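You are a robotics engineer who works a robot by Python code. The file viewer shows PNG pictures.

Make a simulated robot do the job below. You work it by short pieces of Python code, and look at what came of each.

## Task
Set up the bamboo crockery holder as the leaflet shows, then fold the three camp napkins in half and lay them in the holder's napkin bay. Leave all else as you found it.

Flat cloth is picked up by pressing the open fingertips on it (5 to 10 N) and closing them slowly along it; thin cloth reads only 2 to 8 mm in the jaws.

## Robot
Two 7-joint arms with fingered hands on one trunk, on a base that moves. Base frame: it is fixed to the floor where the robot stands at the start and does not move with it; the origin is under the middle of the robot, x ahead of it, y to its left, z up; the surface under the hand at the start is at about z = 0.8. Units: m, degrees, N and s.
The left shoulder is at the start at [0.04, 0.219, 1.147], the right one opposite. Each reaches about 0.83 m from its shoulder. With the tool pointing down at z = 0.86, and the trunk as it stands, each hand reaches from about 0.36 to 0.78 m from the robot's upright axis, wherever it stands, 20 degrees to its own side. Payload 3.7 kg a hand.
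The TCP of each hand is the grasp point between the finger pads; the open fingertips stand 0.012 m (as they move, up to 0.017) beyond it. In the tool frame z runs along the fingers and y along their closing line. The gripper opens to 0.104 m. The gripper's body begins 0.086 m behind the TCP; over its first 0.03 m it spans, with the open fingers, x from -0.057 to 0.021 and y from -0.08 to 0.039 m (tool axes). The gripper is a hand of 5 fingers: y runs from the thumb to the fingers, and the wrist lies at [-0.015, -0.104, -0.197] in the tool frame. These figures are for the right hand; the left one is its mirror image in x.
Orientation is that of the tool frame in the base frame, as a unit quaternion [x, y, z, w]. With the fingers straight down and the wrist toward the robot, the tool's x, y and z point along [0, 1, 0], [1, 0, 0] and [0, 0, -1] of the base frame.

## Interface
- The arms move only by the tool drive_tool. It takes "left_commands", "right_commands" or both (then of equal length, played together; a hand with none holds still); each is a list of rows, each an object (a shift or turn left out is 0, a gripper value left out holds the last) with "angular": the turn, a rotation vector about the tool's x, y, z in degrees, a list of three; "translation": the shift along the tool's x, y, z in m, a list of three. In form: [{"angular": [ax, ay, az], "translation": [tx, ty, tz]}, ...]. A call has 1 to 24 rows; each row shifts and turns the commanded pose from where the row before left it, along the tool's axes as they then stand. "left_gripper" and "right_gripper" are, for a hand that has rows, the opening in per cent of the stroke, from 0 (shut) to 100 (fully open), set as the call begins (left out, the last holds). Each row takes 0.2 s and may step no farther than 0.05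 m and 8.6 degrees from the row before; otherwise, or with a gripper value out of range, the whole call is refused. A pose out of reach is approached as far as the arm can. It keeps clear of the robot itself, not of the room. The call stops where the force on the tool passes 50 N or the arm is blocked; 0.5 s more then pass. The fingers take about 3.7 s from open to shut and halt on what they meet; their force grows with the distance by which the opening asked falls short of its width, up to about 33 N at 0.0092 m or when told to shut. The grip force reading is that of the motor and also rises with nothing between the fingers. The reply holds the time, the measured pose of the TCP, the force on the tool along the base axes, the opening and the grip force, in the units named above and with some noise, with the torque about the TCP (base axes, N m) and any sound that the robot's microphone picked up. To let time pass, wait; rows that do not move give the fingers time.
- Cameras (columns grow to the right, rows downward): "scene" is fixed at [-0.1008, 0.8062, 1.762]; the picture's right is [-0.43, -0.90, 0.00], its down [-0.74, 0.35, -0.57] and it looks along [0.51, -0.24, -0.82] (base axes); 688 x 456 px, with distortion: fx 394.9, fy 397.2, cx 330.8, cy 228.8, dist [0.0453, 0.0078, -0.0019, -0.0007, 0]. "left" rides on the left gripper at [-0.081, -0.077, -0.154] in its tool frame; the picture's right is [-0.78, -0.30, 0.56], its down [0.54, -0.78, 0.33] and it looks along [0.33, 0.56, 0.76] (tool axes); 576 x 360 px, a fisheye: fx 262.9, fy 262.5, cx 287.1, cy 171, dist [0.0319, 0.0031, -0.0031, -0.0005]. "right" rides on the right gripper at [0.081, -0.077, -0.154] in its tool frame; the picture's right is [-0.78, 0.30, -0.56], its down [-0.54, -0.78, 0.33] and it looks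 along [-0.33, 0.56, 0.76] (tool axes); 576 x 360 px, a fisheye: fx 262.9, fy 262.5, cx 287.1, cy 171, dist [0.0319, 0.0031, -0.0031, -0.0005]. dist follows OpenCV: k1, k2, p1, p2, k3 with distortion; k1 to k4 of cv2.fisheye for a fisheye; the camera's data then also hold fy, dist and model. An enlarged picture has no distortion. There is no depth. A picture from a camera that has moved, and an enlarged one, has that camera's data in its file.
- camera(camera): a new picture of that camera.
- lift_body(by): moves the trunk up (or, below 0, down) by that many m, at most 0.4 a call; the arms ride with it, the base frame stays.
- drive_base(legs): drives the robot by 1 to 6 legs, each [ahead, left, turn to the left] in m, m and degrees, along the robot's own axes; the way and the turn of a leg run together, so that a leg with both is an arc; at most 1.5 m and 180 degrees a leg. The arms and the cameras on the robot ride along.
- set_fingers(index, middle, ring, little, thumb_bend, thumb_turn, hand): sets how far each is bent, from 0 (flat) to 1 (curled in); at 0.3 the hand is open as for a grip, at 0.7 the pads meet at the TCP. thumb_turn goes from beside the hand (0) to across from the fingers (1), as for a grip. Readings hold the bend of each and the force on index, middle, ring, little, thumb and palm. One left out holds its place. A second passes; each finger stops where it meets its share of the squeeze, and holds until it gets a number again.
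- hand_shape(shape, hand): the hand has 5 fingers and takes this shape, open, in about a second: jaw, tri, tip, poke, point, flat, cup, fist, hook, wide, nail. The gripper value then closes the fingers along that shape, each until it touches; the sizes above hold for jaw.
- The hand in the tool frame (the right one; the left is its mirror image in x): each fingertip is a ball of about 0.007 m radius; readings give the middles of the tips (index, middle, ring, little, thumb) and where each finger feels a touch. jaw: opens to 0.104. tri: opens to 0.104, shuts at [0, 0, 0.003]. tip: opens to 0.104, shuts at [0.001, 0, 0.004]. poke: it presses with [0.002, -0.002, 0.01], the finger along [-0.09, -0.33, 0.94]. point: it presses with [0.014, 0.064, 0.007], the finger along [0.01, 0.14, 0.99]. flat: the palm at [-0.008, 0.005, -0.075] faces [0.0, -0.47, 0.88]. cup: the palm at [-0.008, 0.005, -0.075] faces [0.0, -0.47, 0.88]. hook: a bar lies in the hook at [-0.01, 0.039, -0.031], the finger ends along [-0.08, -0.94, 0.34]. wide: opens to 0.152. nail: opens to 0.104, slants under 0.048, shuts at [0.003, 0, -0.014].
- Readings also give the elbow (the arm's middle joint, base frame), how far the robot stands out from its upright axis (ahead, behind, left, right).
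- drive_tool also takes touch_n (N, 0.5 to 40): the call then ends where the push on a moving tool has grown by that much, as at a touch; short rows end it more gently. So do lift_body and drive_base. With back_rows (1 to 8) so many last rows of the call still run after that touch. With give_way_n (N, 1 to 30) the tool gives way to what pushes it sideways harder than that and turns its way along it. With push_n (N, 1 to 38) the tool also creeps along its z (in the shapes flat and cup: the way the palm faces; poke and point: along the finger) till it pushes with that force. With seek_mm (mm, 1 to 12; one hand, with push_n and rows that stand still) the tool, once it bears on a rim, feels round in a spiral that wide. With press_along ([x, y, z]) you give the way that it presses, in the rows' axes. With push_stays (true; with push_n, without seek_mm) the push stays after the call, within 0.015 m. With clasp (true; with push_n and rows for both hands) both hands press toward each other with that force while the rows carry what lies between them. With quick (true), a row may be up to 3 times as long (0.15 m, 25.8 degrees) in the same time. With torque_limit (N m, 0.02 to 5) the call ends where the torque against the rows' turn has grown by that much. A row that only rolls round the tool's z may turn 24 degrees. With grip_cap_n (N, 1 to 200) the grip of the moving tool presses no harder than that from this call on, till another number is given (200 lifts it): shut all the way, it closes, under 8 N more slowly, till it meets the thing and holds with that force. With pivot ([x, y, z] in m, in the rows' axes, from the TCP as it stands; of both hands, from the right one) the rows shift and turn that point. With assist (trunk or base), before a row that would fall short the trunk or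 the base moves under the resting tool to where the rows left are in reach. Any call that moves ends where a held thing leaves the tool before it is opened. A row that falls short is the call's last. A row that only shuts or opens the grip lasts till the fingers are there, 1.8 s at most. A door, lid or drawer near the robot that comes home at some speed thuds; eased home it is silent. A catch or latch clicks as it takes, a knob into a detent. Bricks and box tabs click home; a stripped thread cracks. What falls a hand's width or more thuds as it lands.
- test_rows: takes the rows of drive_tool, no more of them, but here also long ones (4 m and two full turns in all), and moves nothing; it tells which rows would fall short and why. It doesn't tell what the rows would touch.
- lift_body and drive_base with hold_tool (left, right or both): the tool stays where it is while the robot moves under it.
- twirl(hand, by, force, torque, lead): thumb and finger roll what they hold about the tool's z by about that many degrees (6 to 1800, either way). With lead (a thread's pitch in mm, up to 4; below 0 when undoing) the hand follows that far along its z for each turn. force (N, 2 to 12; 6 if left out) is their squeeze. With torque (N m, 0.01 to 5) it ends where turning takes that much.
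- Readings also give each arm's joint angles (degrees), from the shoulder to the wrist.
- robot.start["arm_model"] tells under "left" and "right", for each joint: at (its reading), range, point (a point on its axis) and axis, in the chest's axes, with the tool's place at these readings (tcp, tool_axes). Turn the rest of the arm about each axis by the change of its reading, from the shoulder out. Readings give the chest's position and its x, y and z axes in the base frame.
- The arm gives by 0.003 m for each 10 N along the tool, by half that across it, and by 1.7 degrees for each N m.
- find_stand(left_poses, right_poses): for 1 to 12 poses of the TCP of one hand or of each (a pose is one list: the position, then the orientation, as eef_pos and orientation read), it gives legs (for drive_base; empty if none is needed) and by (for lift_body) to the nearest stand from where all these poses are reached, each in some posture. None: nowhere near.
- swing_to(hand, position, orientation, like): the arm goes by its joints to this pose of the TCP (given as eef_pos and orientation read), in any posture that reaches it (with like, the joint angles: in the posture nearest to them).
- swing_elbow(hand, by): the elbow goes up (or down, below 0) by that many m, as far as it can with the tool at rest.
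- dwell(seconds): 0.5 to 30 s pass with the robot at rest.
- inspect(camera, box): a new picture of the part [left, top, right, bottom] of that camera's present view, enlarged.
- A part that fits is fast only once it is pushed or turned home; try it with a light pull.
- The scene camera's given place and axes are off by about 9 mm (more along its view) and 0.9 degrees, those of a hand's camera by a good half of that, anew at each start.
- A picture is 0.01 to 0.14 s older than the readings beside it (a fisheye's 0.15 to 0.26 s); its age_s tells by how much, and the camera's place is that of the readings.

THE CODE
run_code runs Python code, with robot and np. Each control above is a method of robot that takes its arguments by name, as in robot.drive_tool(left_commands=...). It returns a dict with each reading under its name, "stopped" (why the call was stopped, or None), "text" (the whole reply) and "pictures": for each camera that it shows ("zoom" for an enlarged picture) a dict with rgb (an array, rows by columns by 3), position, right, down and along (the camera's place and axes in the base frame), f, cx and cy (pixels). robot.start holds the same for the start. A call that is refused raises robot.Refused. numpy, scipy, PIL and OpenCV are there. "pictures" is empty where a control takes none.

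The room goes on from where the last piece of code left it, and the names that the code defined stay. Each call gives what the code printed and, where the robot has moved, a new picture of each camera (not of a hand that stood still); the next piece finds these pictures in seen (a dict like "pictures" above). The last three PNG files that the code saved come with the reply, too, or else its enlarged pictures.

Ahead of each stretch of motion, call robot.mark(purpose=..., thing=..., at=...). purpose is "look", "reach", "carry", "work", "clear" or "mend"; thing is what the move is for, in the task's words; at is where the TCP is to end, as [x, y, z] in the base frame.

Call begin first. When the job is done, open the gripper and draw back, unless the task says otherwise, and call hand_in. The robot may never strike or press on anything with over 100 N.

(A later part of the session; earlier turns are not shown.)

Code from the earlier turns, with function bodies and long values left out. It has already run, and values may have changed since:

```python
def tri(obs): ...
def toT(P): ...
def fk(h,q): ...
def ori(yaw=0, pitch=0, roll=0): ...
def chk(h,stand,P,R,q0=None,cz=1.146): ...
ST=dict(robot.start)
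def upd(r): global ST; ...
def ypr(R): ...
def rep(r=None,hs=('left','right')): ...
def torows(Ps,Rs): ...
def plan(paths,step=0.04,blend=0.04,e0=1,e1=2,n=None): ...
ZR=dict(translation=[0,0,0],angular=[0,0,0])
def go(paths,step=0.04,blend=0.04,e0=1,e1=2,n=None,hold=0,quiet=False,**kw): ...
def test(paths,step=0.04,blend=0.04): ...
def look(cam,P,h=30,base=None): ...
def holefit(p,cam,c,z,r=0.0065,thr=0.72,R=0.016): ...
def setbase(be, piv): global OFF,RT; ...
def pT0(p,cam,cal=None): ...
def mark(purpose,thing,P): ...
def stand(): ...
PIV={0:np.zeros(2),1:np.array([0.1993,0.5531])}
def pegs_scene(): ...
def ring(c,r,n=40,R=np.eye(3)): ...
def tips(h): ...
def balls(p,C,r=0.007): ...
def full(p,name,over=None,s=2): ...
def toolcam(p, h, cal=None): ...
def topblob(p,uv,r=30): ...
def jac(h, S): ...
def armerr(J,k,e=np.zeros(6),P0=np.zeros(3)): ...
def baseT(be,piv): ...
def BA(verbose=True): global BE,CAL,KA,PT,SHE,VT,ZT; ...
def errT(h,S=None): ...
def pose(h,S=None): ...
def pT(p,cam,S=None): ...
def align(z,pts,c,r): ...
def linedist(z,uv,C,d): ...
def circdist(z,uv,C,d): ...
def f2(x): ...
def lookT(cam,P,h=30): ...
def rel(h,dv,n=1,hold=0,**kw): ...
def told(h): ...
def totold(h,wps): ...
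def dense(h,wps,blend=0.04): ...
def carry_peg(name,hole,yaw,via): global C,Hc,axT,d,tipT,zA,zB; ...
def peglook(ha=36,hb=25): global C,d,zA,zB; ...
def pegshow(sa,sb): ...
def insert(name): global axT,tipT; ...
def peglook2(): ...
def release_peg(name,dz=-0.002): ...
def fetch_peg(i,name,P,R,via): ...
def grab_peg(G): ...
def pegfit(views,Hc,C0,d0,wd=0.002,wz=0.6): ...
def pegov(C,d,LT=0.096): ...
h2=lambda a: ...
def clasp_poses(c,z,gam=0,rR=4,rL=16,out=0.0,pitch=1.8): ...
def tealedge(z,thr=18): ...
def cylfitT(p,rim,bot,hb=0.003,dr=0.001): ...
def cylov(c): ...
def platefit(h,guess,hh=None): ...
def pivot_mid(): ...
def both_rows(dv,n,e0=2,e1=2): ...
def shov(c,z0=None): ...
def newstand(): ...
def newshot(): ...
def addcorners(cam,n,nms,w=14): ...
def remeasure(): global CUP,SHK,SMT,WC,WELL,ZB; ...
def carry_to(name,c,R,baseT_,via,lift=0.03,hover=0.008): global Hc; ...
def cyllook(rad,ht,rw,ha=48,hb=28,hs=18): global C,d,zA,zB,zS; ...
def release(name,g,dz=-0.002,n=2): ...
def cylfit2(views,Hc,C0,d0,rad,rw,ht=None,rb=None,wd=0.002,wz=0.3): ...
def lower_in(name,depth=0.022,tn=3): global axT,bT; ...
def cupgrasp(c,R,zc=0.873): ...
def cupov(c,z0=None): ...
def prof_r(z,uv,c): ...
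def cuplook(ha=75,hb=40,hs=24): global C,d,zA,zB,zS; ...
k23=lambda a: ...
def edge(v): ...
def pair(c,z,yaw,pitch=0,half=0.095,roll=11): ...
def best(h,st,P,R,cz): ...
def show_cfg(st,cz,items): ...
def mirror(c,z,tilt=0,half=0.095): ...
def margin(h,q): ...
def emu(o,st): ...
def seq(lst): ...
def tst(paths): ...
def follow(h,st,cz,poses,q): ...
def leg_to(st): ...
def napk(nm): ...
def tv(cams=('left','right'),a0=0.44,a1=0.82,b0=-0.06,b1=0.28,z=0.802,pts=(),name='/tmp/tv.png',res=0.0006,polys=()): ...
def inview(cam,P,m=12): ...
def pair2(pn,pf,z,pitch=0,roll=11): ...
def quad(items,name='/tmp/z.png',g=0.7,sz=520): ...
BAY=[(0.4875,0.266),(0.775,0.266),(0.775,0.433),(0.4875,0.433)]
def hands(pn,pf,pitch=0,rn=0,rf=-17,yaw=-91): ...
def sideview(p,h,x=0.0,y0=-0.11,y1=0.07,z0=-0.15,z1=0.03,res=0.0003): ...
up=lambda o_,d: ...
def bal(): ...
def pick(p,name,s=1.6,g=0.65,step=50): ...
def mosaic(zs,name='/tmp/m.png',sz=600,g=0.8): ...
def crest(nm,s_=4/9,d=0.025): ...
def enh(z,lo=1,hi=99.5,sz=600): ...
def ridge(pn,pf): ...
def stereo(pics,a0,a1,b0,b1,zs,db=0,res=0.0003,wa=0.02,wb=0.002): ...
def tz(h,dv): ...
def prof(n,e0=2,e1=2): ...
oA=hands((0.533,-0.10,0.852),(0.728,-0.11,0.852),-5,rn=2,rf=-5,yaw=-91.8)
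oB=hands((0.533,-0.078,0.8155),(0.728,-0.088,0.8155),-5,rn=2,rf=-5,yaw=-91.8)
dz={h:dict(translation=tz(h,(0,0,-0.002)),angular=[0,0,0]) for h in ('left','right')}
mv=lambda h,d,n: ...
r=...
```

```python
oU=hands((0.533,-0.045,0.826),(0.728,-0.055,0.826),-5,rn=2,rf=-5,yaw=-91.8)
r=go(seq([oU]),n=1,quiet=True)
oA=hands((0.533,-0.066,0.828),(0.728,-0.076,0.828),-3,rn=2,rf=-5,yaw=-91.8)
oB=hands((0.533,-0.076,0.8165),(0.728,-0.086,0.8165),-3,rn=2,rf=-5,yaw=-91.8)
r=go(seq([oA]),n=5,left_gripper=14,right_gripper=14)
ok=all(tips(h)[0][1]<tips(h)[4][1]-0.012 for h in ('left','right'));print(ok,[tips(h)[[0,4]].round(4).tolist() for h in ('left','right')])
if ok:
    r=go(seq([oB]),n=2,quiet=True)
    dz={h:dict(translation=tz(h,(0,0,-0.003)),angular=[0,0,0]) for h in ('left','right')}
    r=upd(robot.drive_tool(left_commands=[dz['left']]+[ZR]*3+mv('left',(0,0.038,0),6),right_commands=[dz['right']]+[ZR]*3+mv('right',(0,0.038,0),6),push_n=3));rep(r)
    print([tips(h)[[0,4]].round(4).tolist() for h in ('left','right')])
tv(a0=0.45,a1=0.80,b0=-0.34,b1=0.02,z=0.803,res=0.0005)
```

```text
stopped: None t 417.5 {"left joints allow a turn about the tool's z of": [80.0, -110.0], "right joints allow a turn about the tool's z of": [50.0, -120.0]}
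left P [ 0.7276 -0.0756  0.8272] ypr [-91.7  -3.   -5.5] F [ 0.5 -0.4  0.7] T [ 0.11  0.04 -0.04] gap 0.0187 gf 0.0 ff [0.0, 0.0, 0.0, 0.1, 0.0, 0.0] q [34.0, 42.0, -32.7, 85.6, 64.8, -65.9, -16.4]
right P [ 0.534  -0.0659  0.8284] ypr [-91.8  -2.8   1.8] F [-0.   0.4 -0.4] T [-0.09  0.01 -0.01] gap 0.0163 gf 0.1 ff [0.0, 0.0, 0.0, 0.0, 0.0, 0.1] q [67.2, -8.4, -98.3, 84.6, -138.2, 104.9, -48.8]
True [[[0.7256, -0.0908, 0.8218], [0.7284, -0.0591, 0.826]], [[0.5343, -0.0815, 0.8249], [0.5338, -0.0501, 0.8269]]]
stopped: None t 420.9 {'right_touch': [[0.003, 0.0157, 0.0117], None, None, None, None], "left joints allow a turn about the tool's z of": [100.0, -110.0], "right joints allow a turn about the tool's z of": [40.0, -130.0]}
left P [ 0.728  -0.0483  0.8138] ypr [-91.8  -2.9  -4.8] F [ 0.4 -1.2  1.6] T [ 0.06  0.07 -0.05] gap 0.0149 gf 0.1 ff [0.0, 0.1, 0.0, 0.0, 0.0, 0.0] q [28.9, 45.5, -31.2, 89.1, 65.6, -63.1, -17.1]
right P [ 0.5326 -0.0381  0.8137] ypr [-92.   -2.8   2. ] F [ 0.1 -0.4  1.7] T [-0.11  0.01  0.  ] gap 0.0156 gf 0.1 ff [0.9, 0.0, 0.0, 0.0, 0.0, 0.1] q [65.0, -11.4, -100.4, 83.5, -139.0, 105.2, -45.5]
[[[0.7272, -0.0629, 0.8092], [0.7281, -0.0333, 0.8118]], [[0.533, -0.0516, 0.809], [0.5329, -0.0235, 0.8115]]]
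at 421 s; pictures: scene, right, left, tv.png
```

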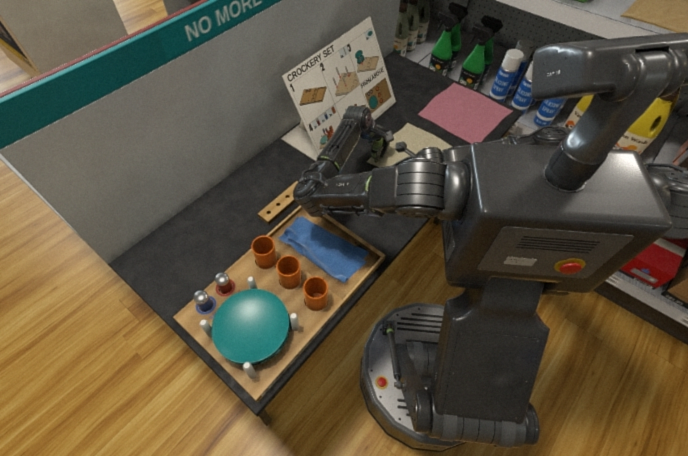

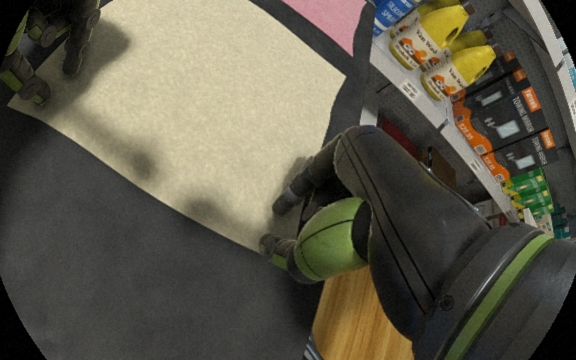

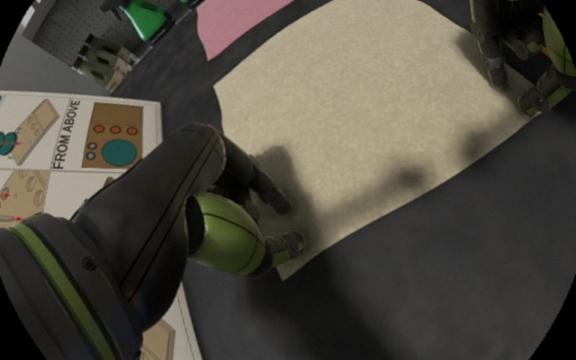

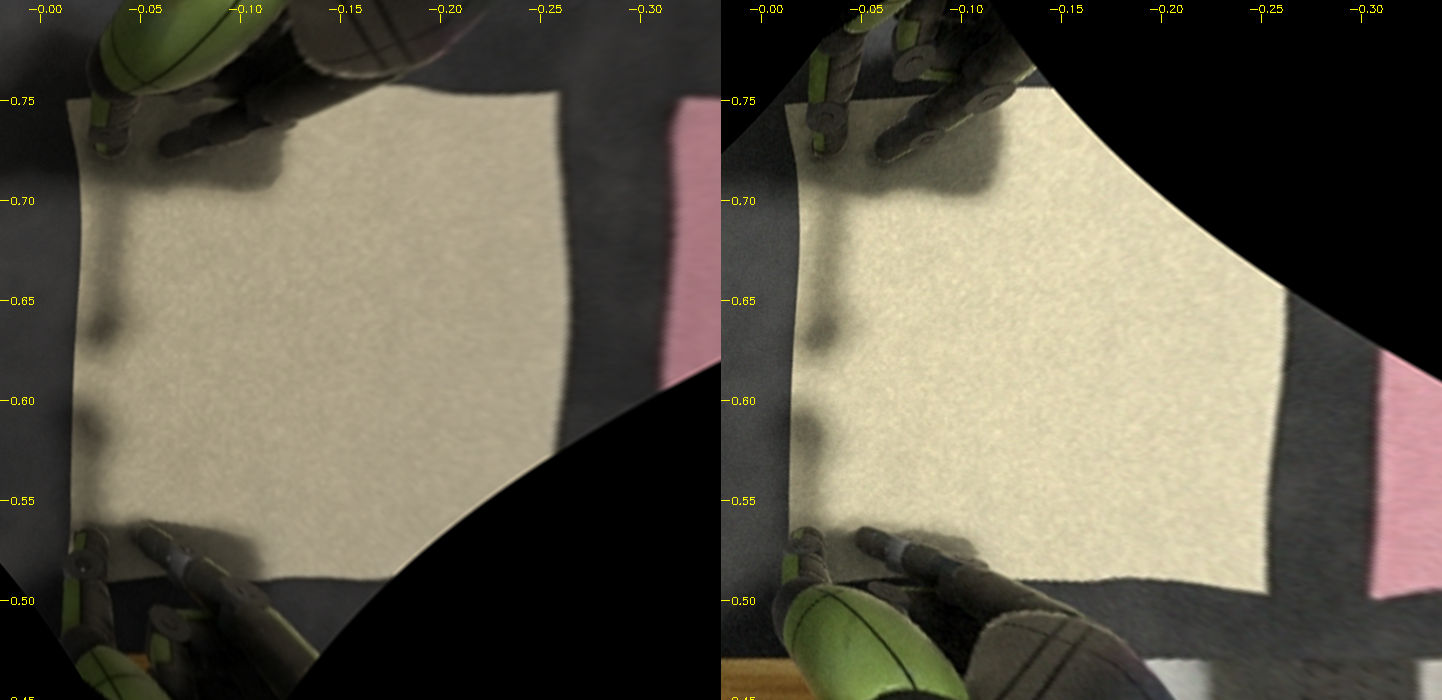

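```python
pn=(0.535,-0.132);pf=(0.733,-0.137)
mark('reach','beige napkin',(pn[0],pn[1],0.8125))
oU=hands((0.533,-0.042,0.830),(0.728,-0.052,0.830),-3,rn=2,rf=-5,yaw=-91.8)
r=go(seq([oU]),n=1,quiet=True)
oA=hands((pn[0],pn[1]+0.008,0.832),(pf[0],pf[1]+0.008,0.832),-0.6,rn=2.5,rf=-4.5,yaw=-91)
oB=hands((*pn,0.817),(*pf,0.817),-0.3,rn=2.5,rf=-4.5,yaw=-91)
r=go(seq([oA,oB]),n=7,hold=2,blend=0.012,left_gripper=41,right_gripper=41)
F0={h:toT(ST[h+'_contact_force']) for h in ('left','right')};T0={h:toT(ST[h+'_ft_torque']) for h in ('left','right')}
print([tips(h)[[0,4]].round(4).tolist() for h in ('left','right')])
tv(a0=0.45,a1=0.80,b0=-0.30,b1=0.02,z=0.803,pts=[pn,pf],res=0.0005)
```

```text
stopped: None t 423.6 {'left_mean force': [0.7, -0.37, 0.56], 'right_mean force': [0.18, 0.49, -0.26], "left joints allow a turn about the tool's z of": [50.0, -140.0], "right joints allow a turn about the tool's z of": [60.0, -110.0]}
left P [ 0.7328 -0.1374  0.8164] ypr [-91.4  -0.6  -4.7] F [ 0.5 -0.7  0.7] T [ 0.12  0.04 -0.05] gap 0.0406 gf 0.0 ff [0.1, 0.0, 0.1, 0.0, 0.0, 0.0] q [40.5, 32.9, -35.0, 72.8, 61.6, -62.2, -20.4]
right P [ 0.535  -0.1312  0.8165] ypr [-90.9  -0.7   2.6] F [ 0.3  0.4 -0.3] T [-0.08  0.02 -0.01] gap 0.0422 gf 0.0 ff [0.0, 0.0, 0.0, 0.0, 0.0, 0.0] q [67.7, -2.7, -98.5, 81.7, -142.2, 98.4, -54.9]
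[[[0.7311, -0.1648, 0.8124], [0.7341, -0.1086, 0.8139]], [[0.5345, -0.1597, 0.8126], [0.5355, -0.1014, 0.8141]]]
at 424 s; pictures: scene, right, left, tv.png
```

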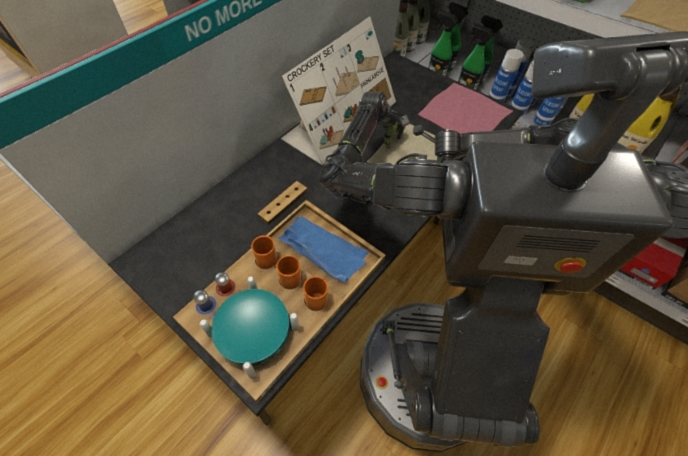

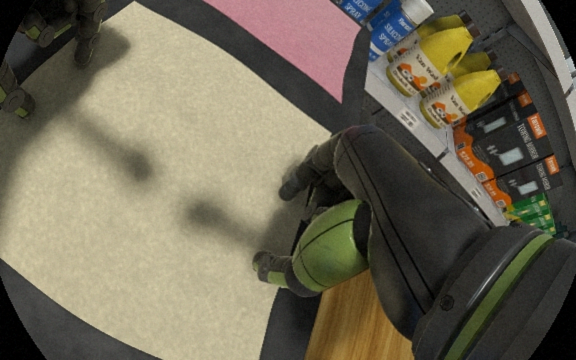

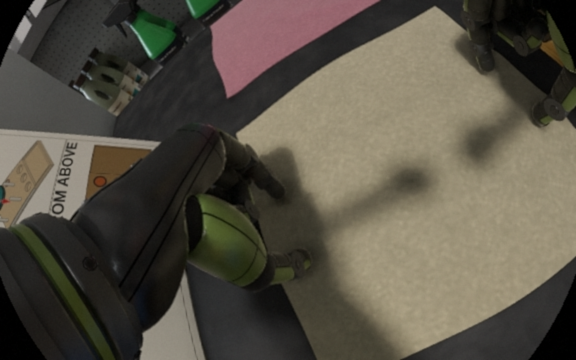

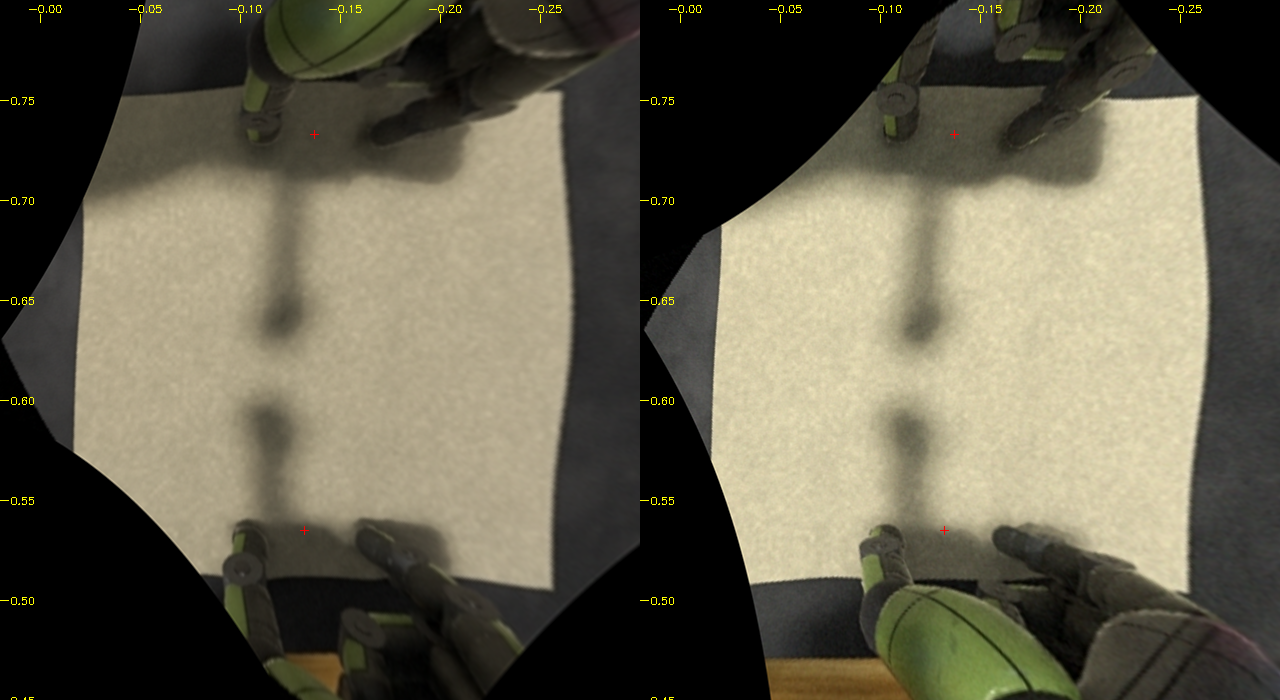

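```python
mark('work','beige napkin',(pn[0],pn[1]+0.02,0.8125))
ref={c:lookT(c,(0.63,-0.13,0.803),170) for c in ('left','right')}
row=dict(translation=[0,0,0.003],angular=[-0.3,0,0])
r=upd(robot.drive_tool(left_commands=[row]+[ZR]*4,right_commands=[row]+[ZR]*4,push_n=4.5,left_gripper=41,right_gripper=41));rep(r);bal()
if min(ST['left_finger_gap'],ST['right_finger_gap'])>0.037:
    r=upd(robot.drive_tool(left_commands=mv('left',(0,0.0105,0),3)+[ZR]*2,right_commands=mv('right',(0,0.0105,0),3)+[ZR]*2,push_n=4.5,left_gripper=21,right_gripper=21));rep(r);bal()
ridge(pn,pf)
tv(a0=0.45,a1=0.80,b0=-0.30,b1=0.02,z=0.803,pts=[pn,pf],res=0.0005)
```

```text
stopped: None t 424.8 {'left_mean force': [0.61, -0.01, 4.45], 'right_mean force': [-1.0, -0.27, 5.07], 'right_touch': [[0.0037, 0.0311, 0.0116], None, None, None, None], "left joints allow a turn about the tool's z of": [50.0, -140.0], "right joints allow a turn about the tool's z of": [60.0, -110.0]}
left P [ 0.7321 -0.1381  0.8131] ypr [-91.3   0.   -4.4] F [0.2 0.4 5.5] T [ 0.03  0.05 -0.05] gap 0.0413 gf 0.0 ff [0.1, 0.1, 0.1, 0.0, 0.0, 0.0] q [40.0, 32.7, -34.9, 72.4, 61.5, -61.1, -21.0]
right P [ 0.535  -0.1313  0.8126] ypr [-90.9  -0.2   2.9] F [-1.7  0.6  4.9] T [-0.11  0.05 -0.03] gap 0.0439 gf 0.1 ff [0.8, 0.1, 0.0, 0.0, 0.1, 0.0] q [67.4, -3.0, -99.2, 81.1, -142.8, 97.8, -54.6]
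left Fz 4.8 load at b-0.020 [[0.7305, -0.1655, 0.8094], [0.733, -0.1082, 0.8099]] None [0.53, 0.93, 0.95, 0.96, 0.54, 1.0]
right Fz 5.2 load at b-0.007 [[0.5345, -0.1599, 0.8089], [0.5355, -0.1016, 0.8099]] [[0.0037, 0.0311, 0.0116], None, None, None, None] [0.53, 0.93, 0.95, 0.96, 0.53, 1.0]
stopped: None t 426.3 {'left_mean force': [0.57, -0.46, 1.25], 'right_mean force': [1.36, -0.48, 4.66], 'right_touch': [[0.0038, 0.0081, 0.012], None, None, None, None], "left joints allow a turn about the tool's z of": [50.0, -150.0], "right joints allow a turn about the tool's z of": [50.0, -110.0]}
left P [ 0.732  -0.1268  0.8113] ypr [-91.3  -0.2  -4.5] F [ 0.5 -0.6  1.6] T [ 0.09  0.02 -0.03] gap 0.0158 gf 6.4 ff [0.0, 0.0, 0.1, 0.0, 0.0, 0.0] q [38.3, 34.3, -34.4, 74.9, 61.8, -61.2, -20.4]
right P [ 0.5368 -0.1213  0.8109] ypr [-90.9  -0.3   3.1] F [ 2.1 -1.   5. ] T [-0.07  0.01  0.  ] gap 0.0139 gf 2.6 ff [0.4, 0.1, 0.1, 0.0, 0.0, 0.0] q [66.9, -3.9, -99.5, 81.4, -143.1, 98.5, -53.3]
left Fz 0.9 load at b-0.035 [[0.7302, -0.1352, 0.8108], [0.7308, -0.1206, 0.811]] None [0.71, 0.96, 0.98, 0.99, 0.66, 1.0]
right Fz 5.3 load at b+0.004 [[0.537, -0.1296, 0.8089], [0.5362, -0.1132, 0.8108]] [[0.0038, 0.0081, 0.012], None, None, None, None] [0.71, 1.0, 1.0, 1.0, 0.66, 1.0]
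at 427 s; pictures: scene, right, left, m.png, tv.png
```

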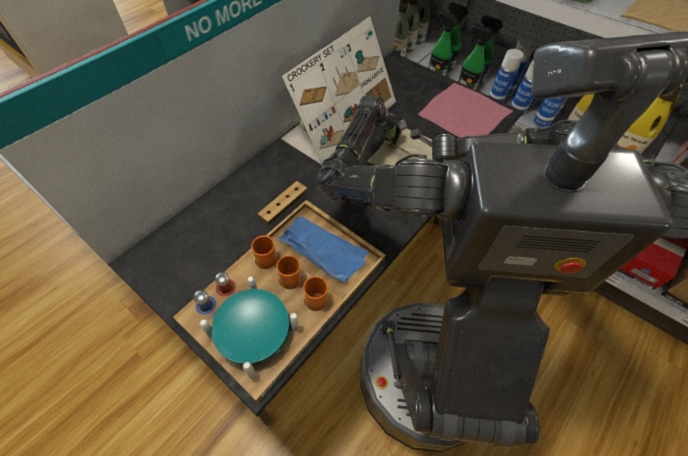

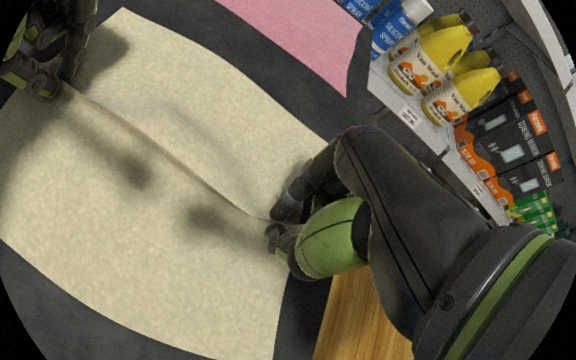

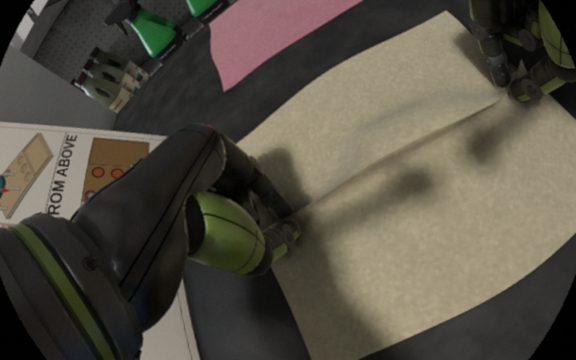

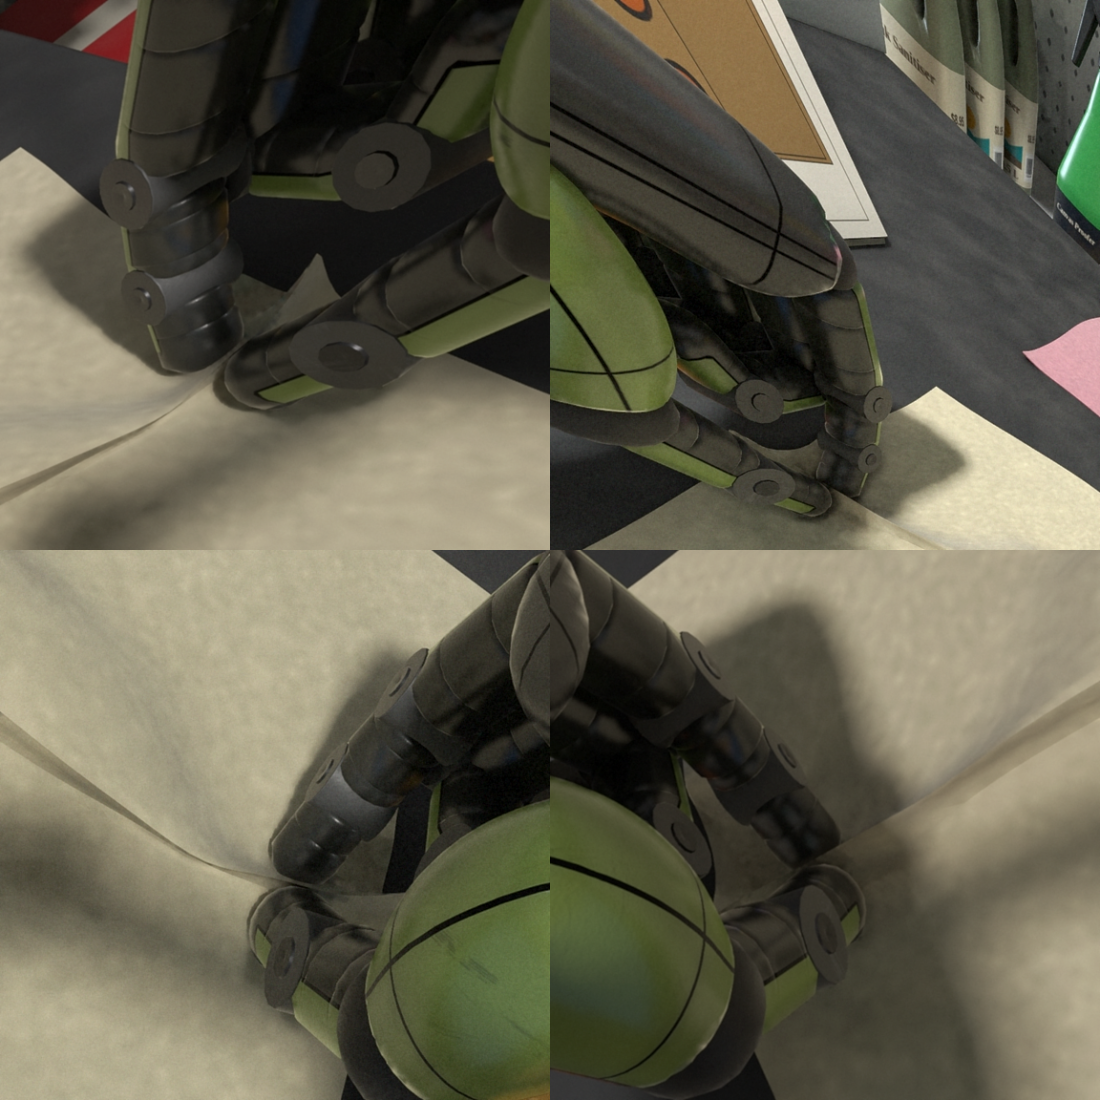

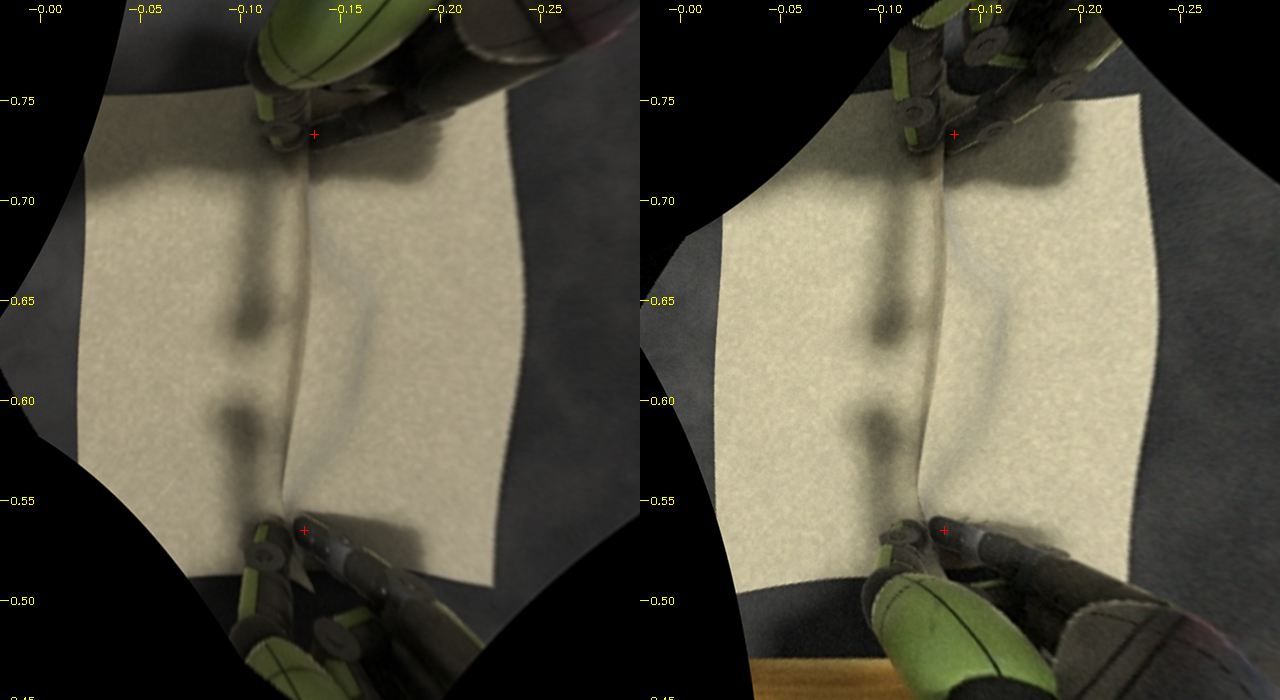

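```python
r=upd(robot.drive_tool(left_commands=[ZR]*3,right_commands=[ZR]*3,grip_cap_n=10,left_gripper=0,right_gripper=0));rep(r)
print([np.array(ST[h+'_fingertips'])[[0,4]].round(4).tolist() for h in ('left','right')])
Pn,Pf=pose('right')[0],pose('left')[0]
mark('carry','beige napkin',(Pn[0],Pn[1],0.955))
o=hands((Pn[0],Pn[1],0.845),(Pf[0],Pf[1],0.845),-0.3,rn=3,rf=-4.5,yaw=-91)
r=go(seq([o]),step=0.008,e1=0,grip_cap_n=12)
ridge(Pn+[0,0,0.03],Pf)
```

```text
stopped: None t 427.8 {'left_mean force': [0.7, -0.3, 2.21], 'right_mean force': [1.2, 0.02, 6.54], "left joints allow a turn about the tool's z of": [50.0, -150.0], "right joints allow a turn about the tool's z of": [50.0, -110.0]}
left P [ 0.7318 -0.1265  0.8118] ypr [-91.4  -0.2  -4.5] F [ 1.  -0.5  3.1] T [ 0.11  0.05 -0.05] gap 0.0084 gf 9.8 ff [0.0, 0.0, 0.0, 0.0, 0.1, 0.1] q [38.3, 34.3, -34.4, 74.9, 61.9, -61.3, -20.5]
right P [ 0.5363 -0.121   0.8114] ypr [-90.9  -0.3   3.1] F [ 0.6 -0.2  6.7] T [-0.07  0.02 -0.02] gap 0.0094 gf 10.2 ff [0.0, 0.0, 0.1, 0.0, 0.1, 0.0] q [67.0, -3.9, -99.4, 81.5, -143.0, 98.6, -53.4]
[[[-0.003, 0.0082, 0.003], [0.0002, -0.006, 0.0026]], [[0.0022, 0.0084, 0.0031], [-0.0006, -0.0069, 0.0012]]]
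stopped: None t 429.3 {"left joints allow a turn about the tool's z of": [60.0, -130.0], "right joints allow a turn about the tool's z of": [70.0, -100.0]}
left P [ 0.732  -0.1265  0.8444] ypr [-90.8  -0.2  -4.5] F [ 0.3 -0.5  0.3] T [ 0.07  0.04 -0.04] gap 0.0072 gf 11.9 ff [0.0, 0.1, 0.0, 0.1, 0.1, 0.0] q [40.1, 35.8, -33.8, 79.0, 61.7, -65.1, -16.5]
right P [ 0.5356 -0.1211  0.8424] ypr [-90.8  -0.3   3. ] F [ 0.3  0.5 -0.4] T [-0.11  0.01 -0.02] gap 0.0058 gf 11.7 ff [0.0, 0.0, 0.0, 0.1, 0.0, 0.1] q [69.9, -3.2, -97.4, 85.1, -140.3, 102.0, -53.7]
at 429 s; pictures: scene, right, left, m.png
```

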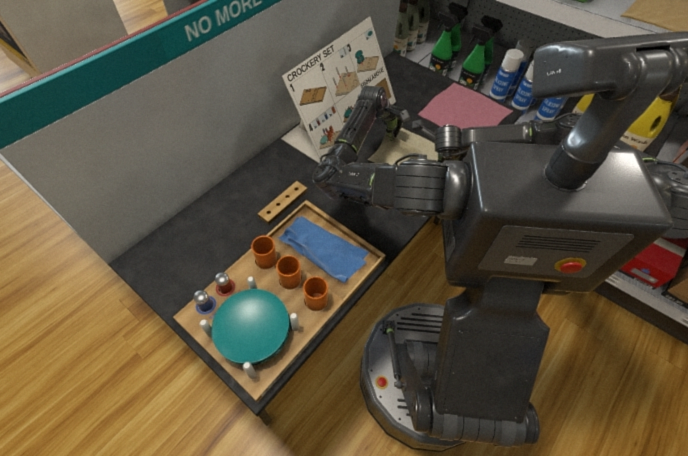

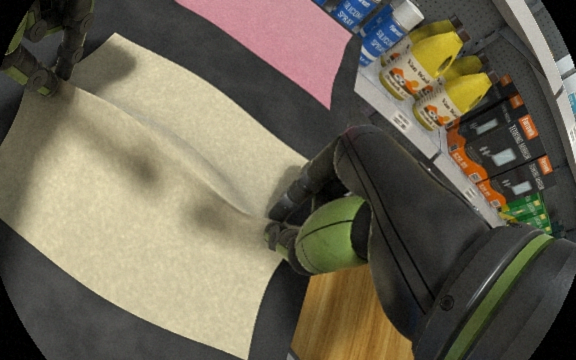

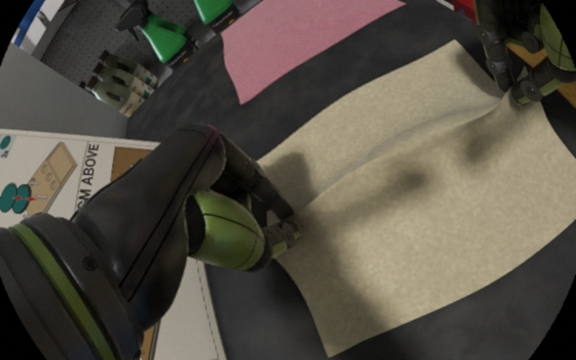

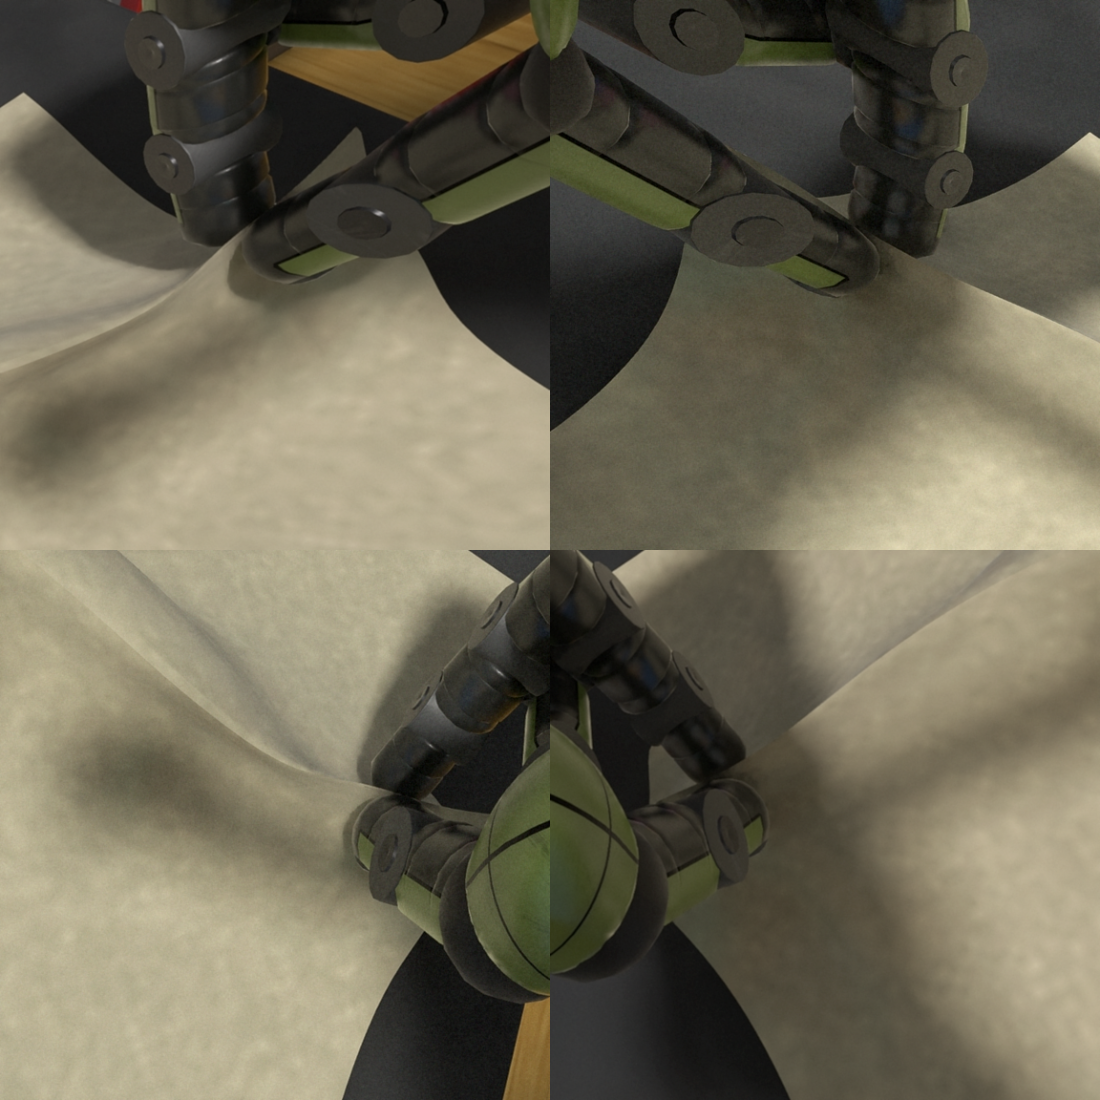

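```python
oA=hands((0.5345,-0.13,0.92),(0.731,-0.134,0.92),-0.3,rn=3,rf=-4.5,yaw=-91)
oB=hands((0.533,-0.168,0.965),(0.730,-0.168,0.965),0,rn=4,rf=-5.5,yaw=-90)
r=go(seq([oA,oB]),step=0.02,e0=0)
zL=lookT('left',(0.54,-0.168,0.90),90);zR=lookT('right',(0.72,-0.168,0.90),90)
mosaic([zL,zR],g=0.9)
```

```text
stopped: None t 431.4 {"left joints allow a turn about the tool's z of": [60.0, -140.0], "right joints allow a turn about the tool's z of": [260.0, -100.0]}
left P [ 0.7295 -0.1685  0.9646] ypr [-89.8  -0.3  -5.5] F [ 0.5 -0.4  0.3] T [ 0.06  0.06 -0.04] gap 0.007 gf 12.1 ff [0.1, 0.0, 0.1, 0.0, 0.0, 0.0] q [55.4, 32.0, -34.0, 77.7, 62.3, -78.4, -9.1]
right P [ 0.5338 -0.1681  0.9652] ypr [-90.2  -0.2   3.6] F [ 0.3  0.3 -0.5] T [-0.07  0.03 -0.02] gap 0.0055 gf 12.0 ff [0.1, 0.0, 0.1, 0.1, 0.0, 0.0] q [89.3, 2.6, -95.4, 91.4, -123.2, 102.1, -57.0]
at 433 s; pictures: scene, right, left, m.png
```

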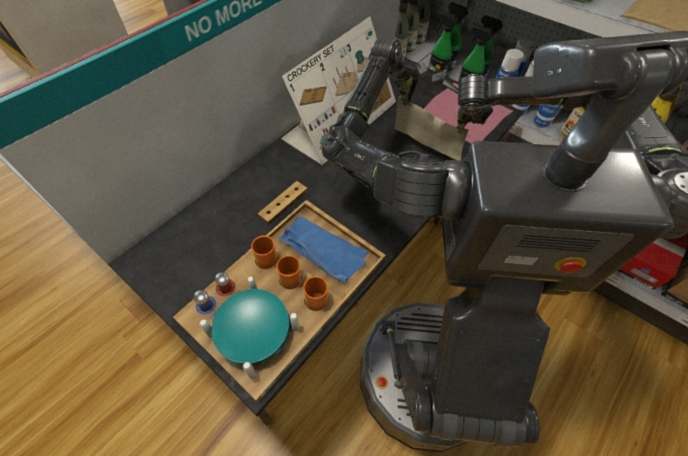

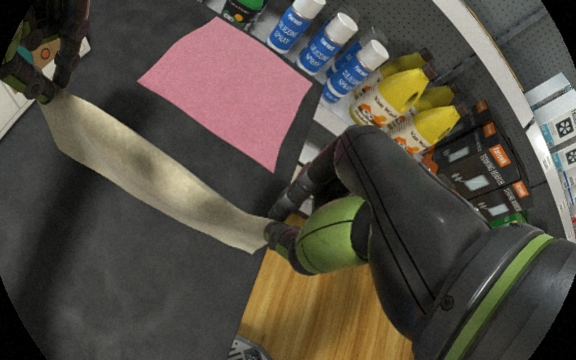

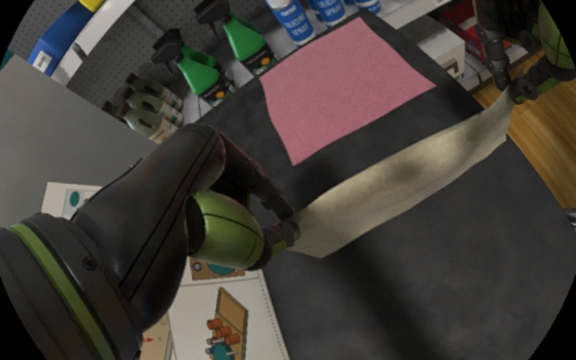

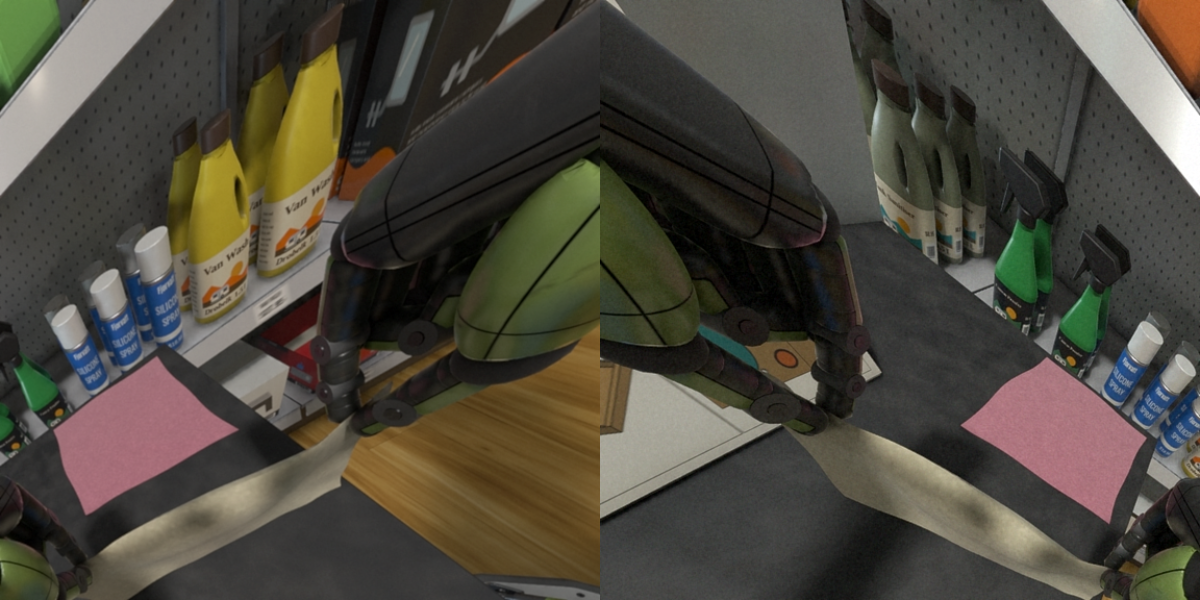

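```python
mark('carry','beige napkin into the napkin bay',(0.533,0.38,0.828))
print(toT(ST['left_elbow']))
r=upd(robot.drive_base(legs=[leg_to((0.22,0.665,-55))]));print(r['stopped'],stand())
k=newstand();setbase(BE[k],PIV[k]);rep(r)
tv(a0=0.45,a1=0.82,b0=0.20,b1=0.47,z=0.809,polys=[BAY],res=0.0005)
zL=lookT('left',(0.52,0.285,0.85),35);zR=lookT('right',(0.52,0.285,0.85),45);zL2=lookT('left',(0.75,0.285,0.85),45);zR2=lookT('right',(0.75,0.285,0.85),35)
mosaic([zL,zR,zL2,zR2],g=0.8)
```

```text
[0.6845 0.2038 1.057 ]
None [  0.2254   0.6651 -55.6798]
stopped: None t 437.0 {}
left P [0.726  0.2769 0.9644] ypr [-90.9  -0.3  -5.5] F [ 0.5 -0.3  0.5] T [ 0.05  0.06 -0.03] gap 0.006 gf 12.0 ff [0.0, 0.0, 0.0, 0.0, 0.0, 0.1] q [55.5, 32.0, -34.0, 77.6, 62.3, -78.3, -9.2]
right P [0.5302 0.2809 0.9653] ypr [-91.3  -0.1   3.5] F [ 0.4  0.1 -0.6] T [-0.06  0.04 -0.02] gap 0.0055 gf 12.2 ff [0.0, 0.1, 0.0, 0.0, 0.0, 0.0] q [89.3, 2.6, -95.5, 91.3, -123.2, 102.1, -57.0]
at 439 s; pictures: scene, right, left, tv.png, m.png
```

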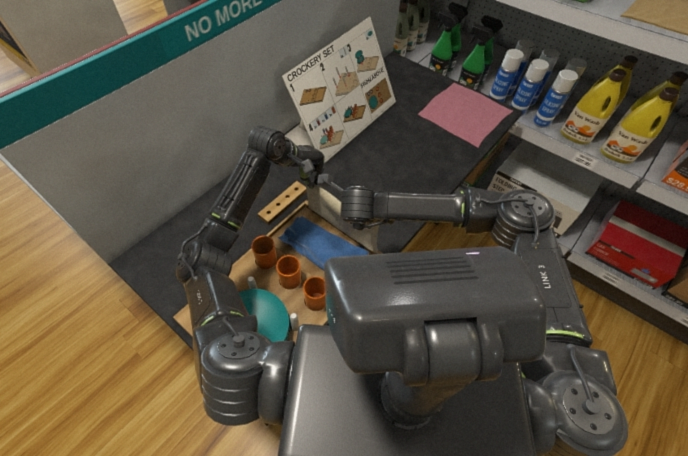

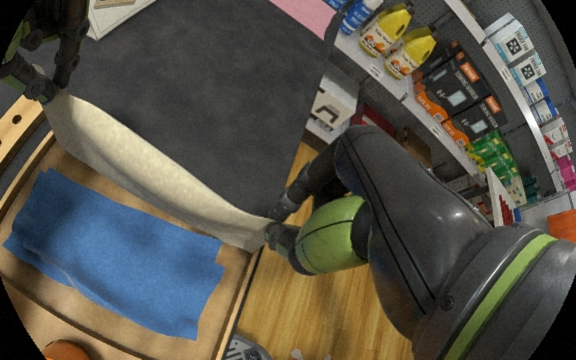

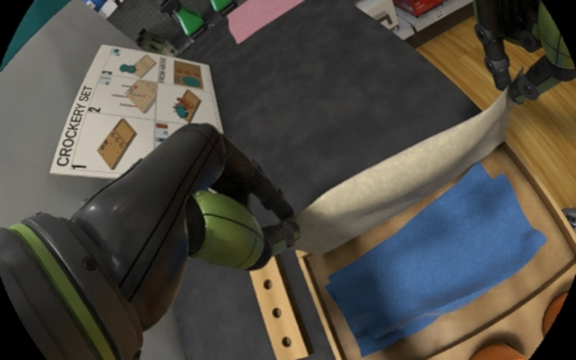

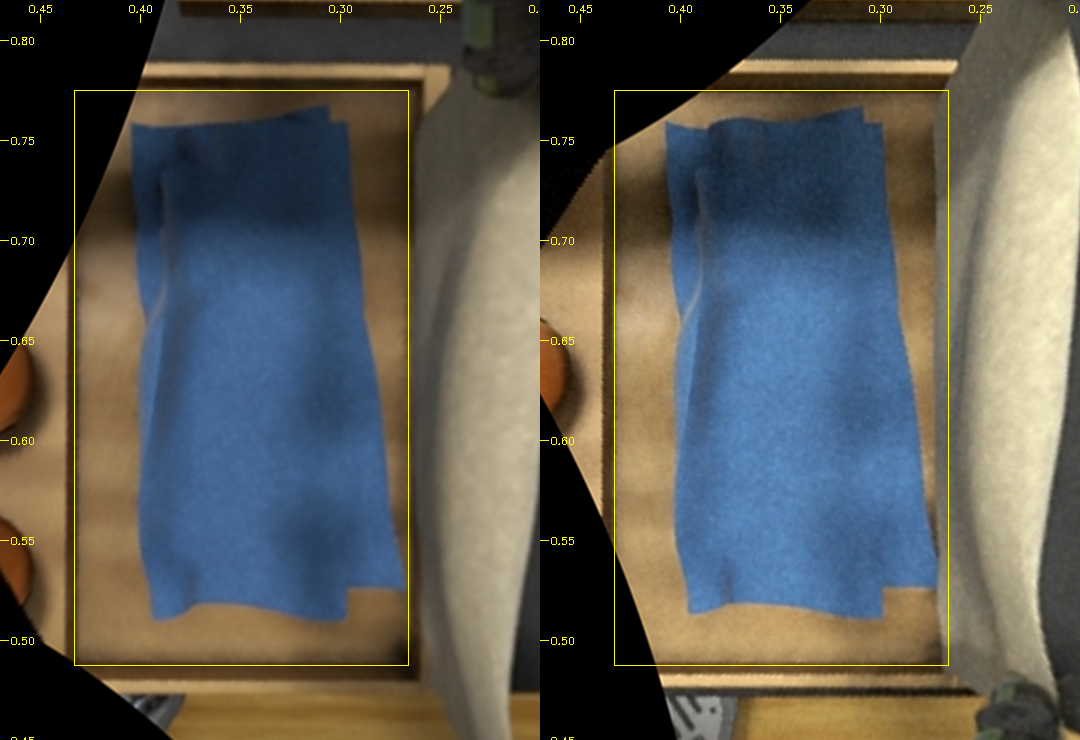

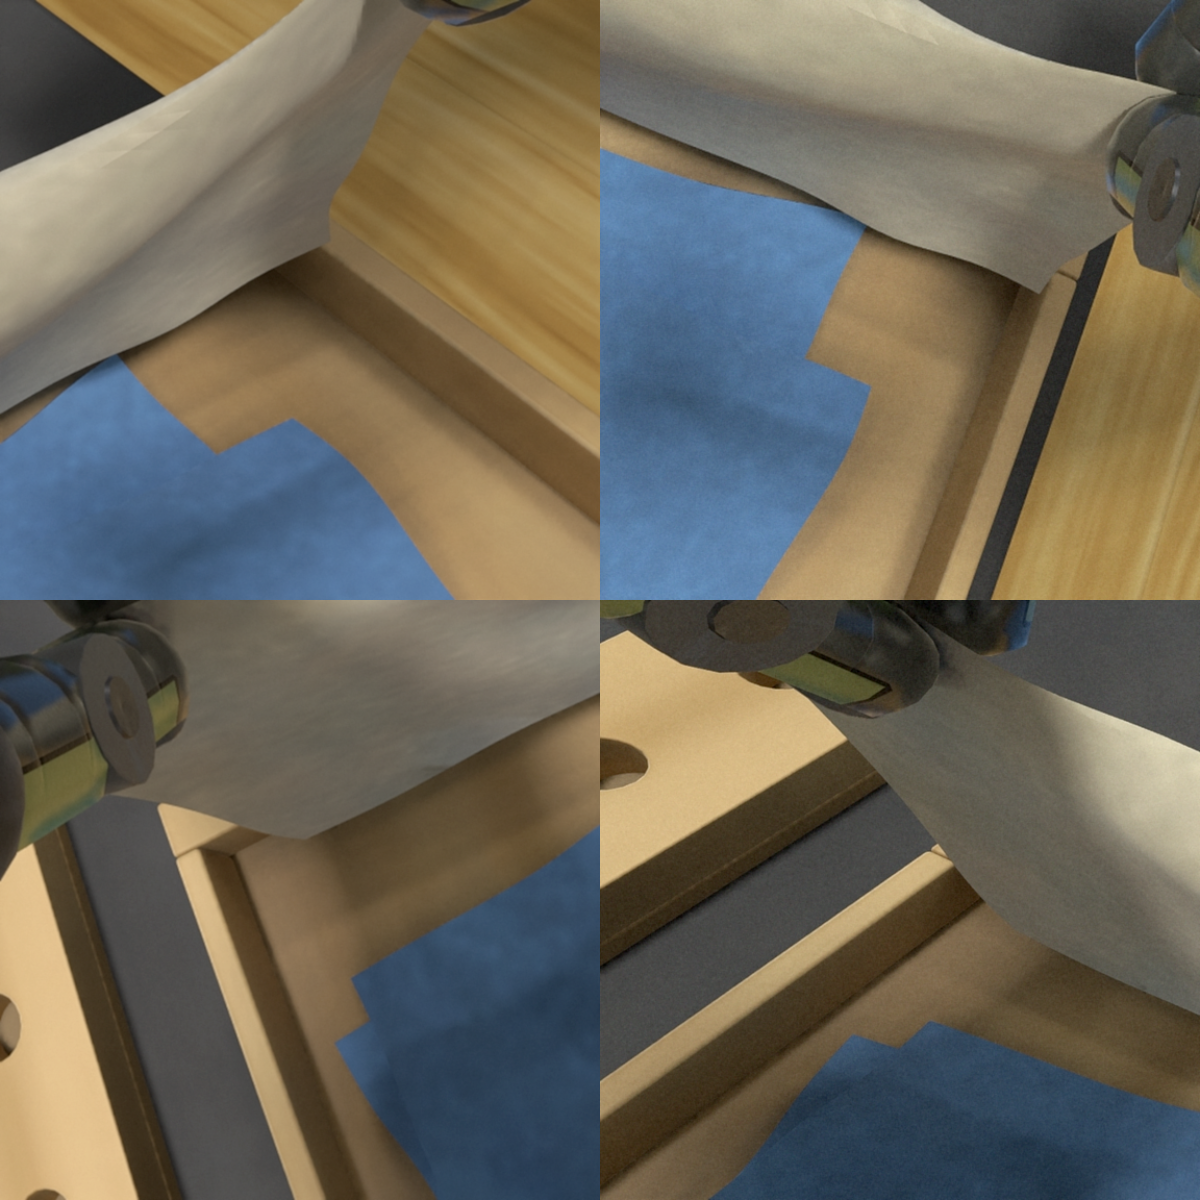

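```python
s=576/600
print(tri([(zL,np.array([329,245])*s),(zR,np.array([435,293])*s)]))
print(tri([(zL2,np.array([306,239])*s),(zR2,np.array([410,332])*s)]))
print('blue near corners',tri([(zL,np.array([120,356])*s),(zR,np.array([266,226])*s)]),tri([(zL,np.array([293,419])*s),(zR,np.array([271,386])*s)]))
print('blue far',tri([(zL2,np.array([352,378])*s),(zR2,np.array([330,421])*s)]))
z=lookT('scene',(0.64,0.28,0.88),55);mosaic([z,z],g=0.7)
```

```text
(array([0.4939, 0.2761, 0.8361]), [5.673134893765469e-05, 5.673134893767917e-05])
(array([0.748 , 0.2779, 0.8374]), [0.0012329041981150085, 0.0012329041981150332])
blue near corners (array([0.5245, 0.27  , 0.808 ]), [0.0007451580951906237, 0.00074515809519061]) (array([0.51  , 0.2985, 0.8075]), [0.00048736155168214003, 0.00048736155168212084])
blue far (array([0.7603, 0.2981, 0.8051]), [0.0008180792901275978, 0.0008180792901276198])
at 439 s; pictures: m.png
```

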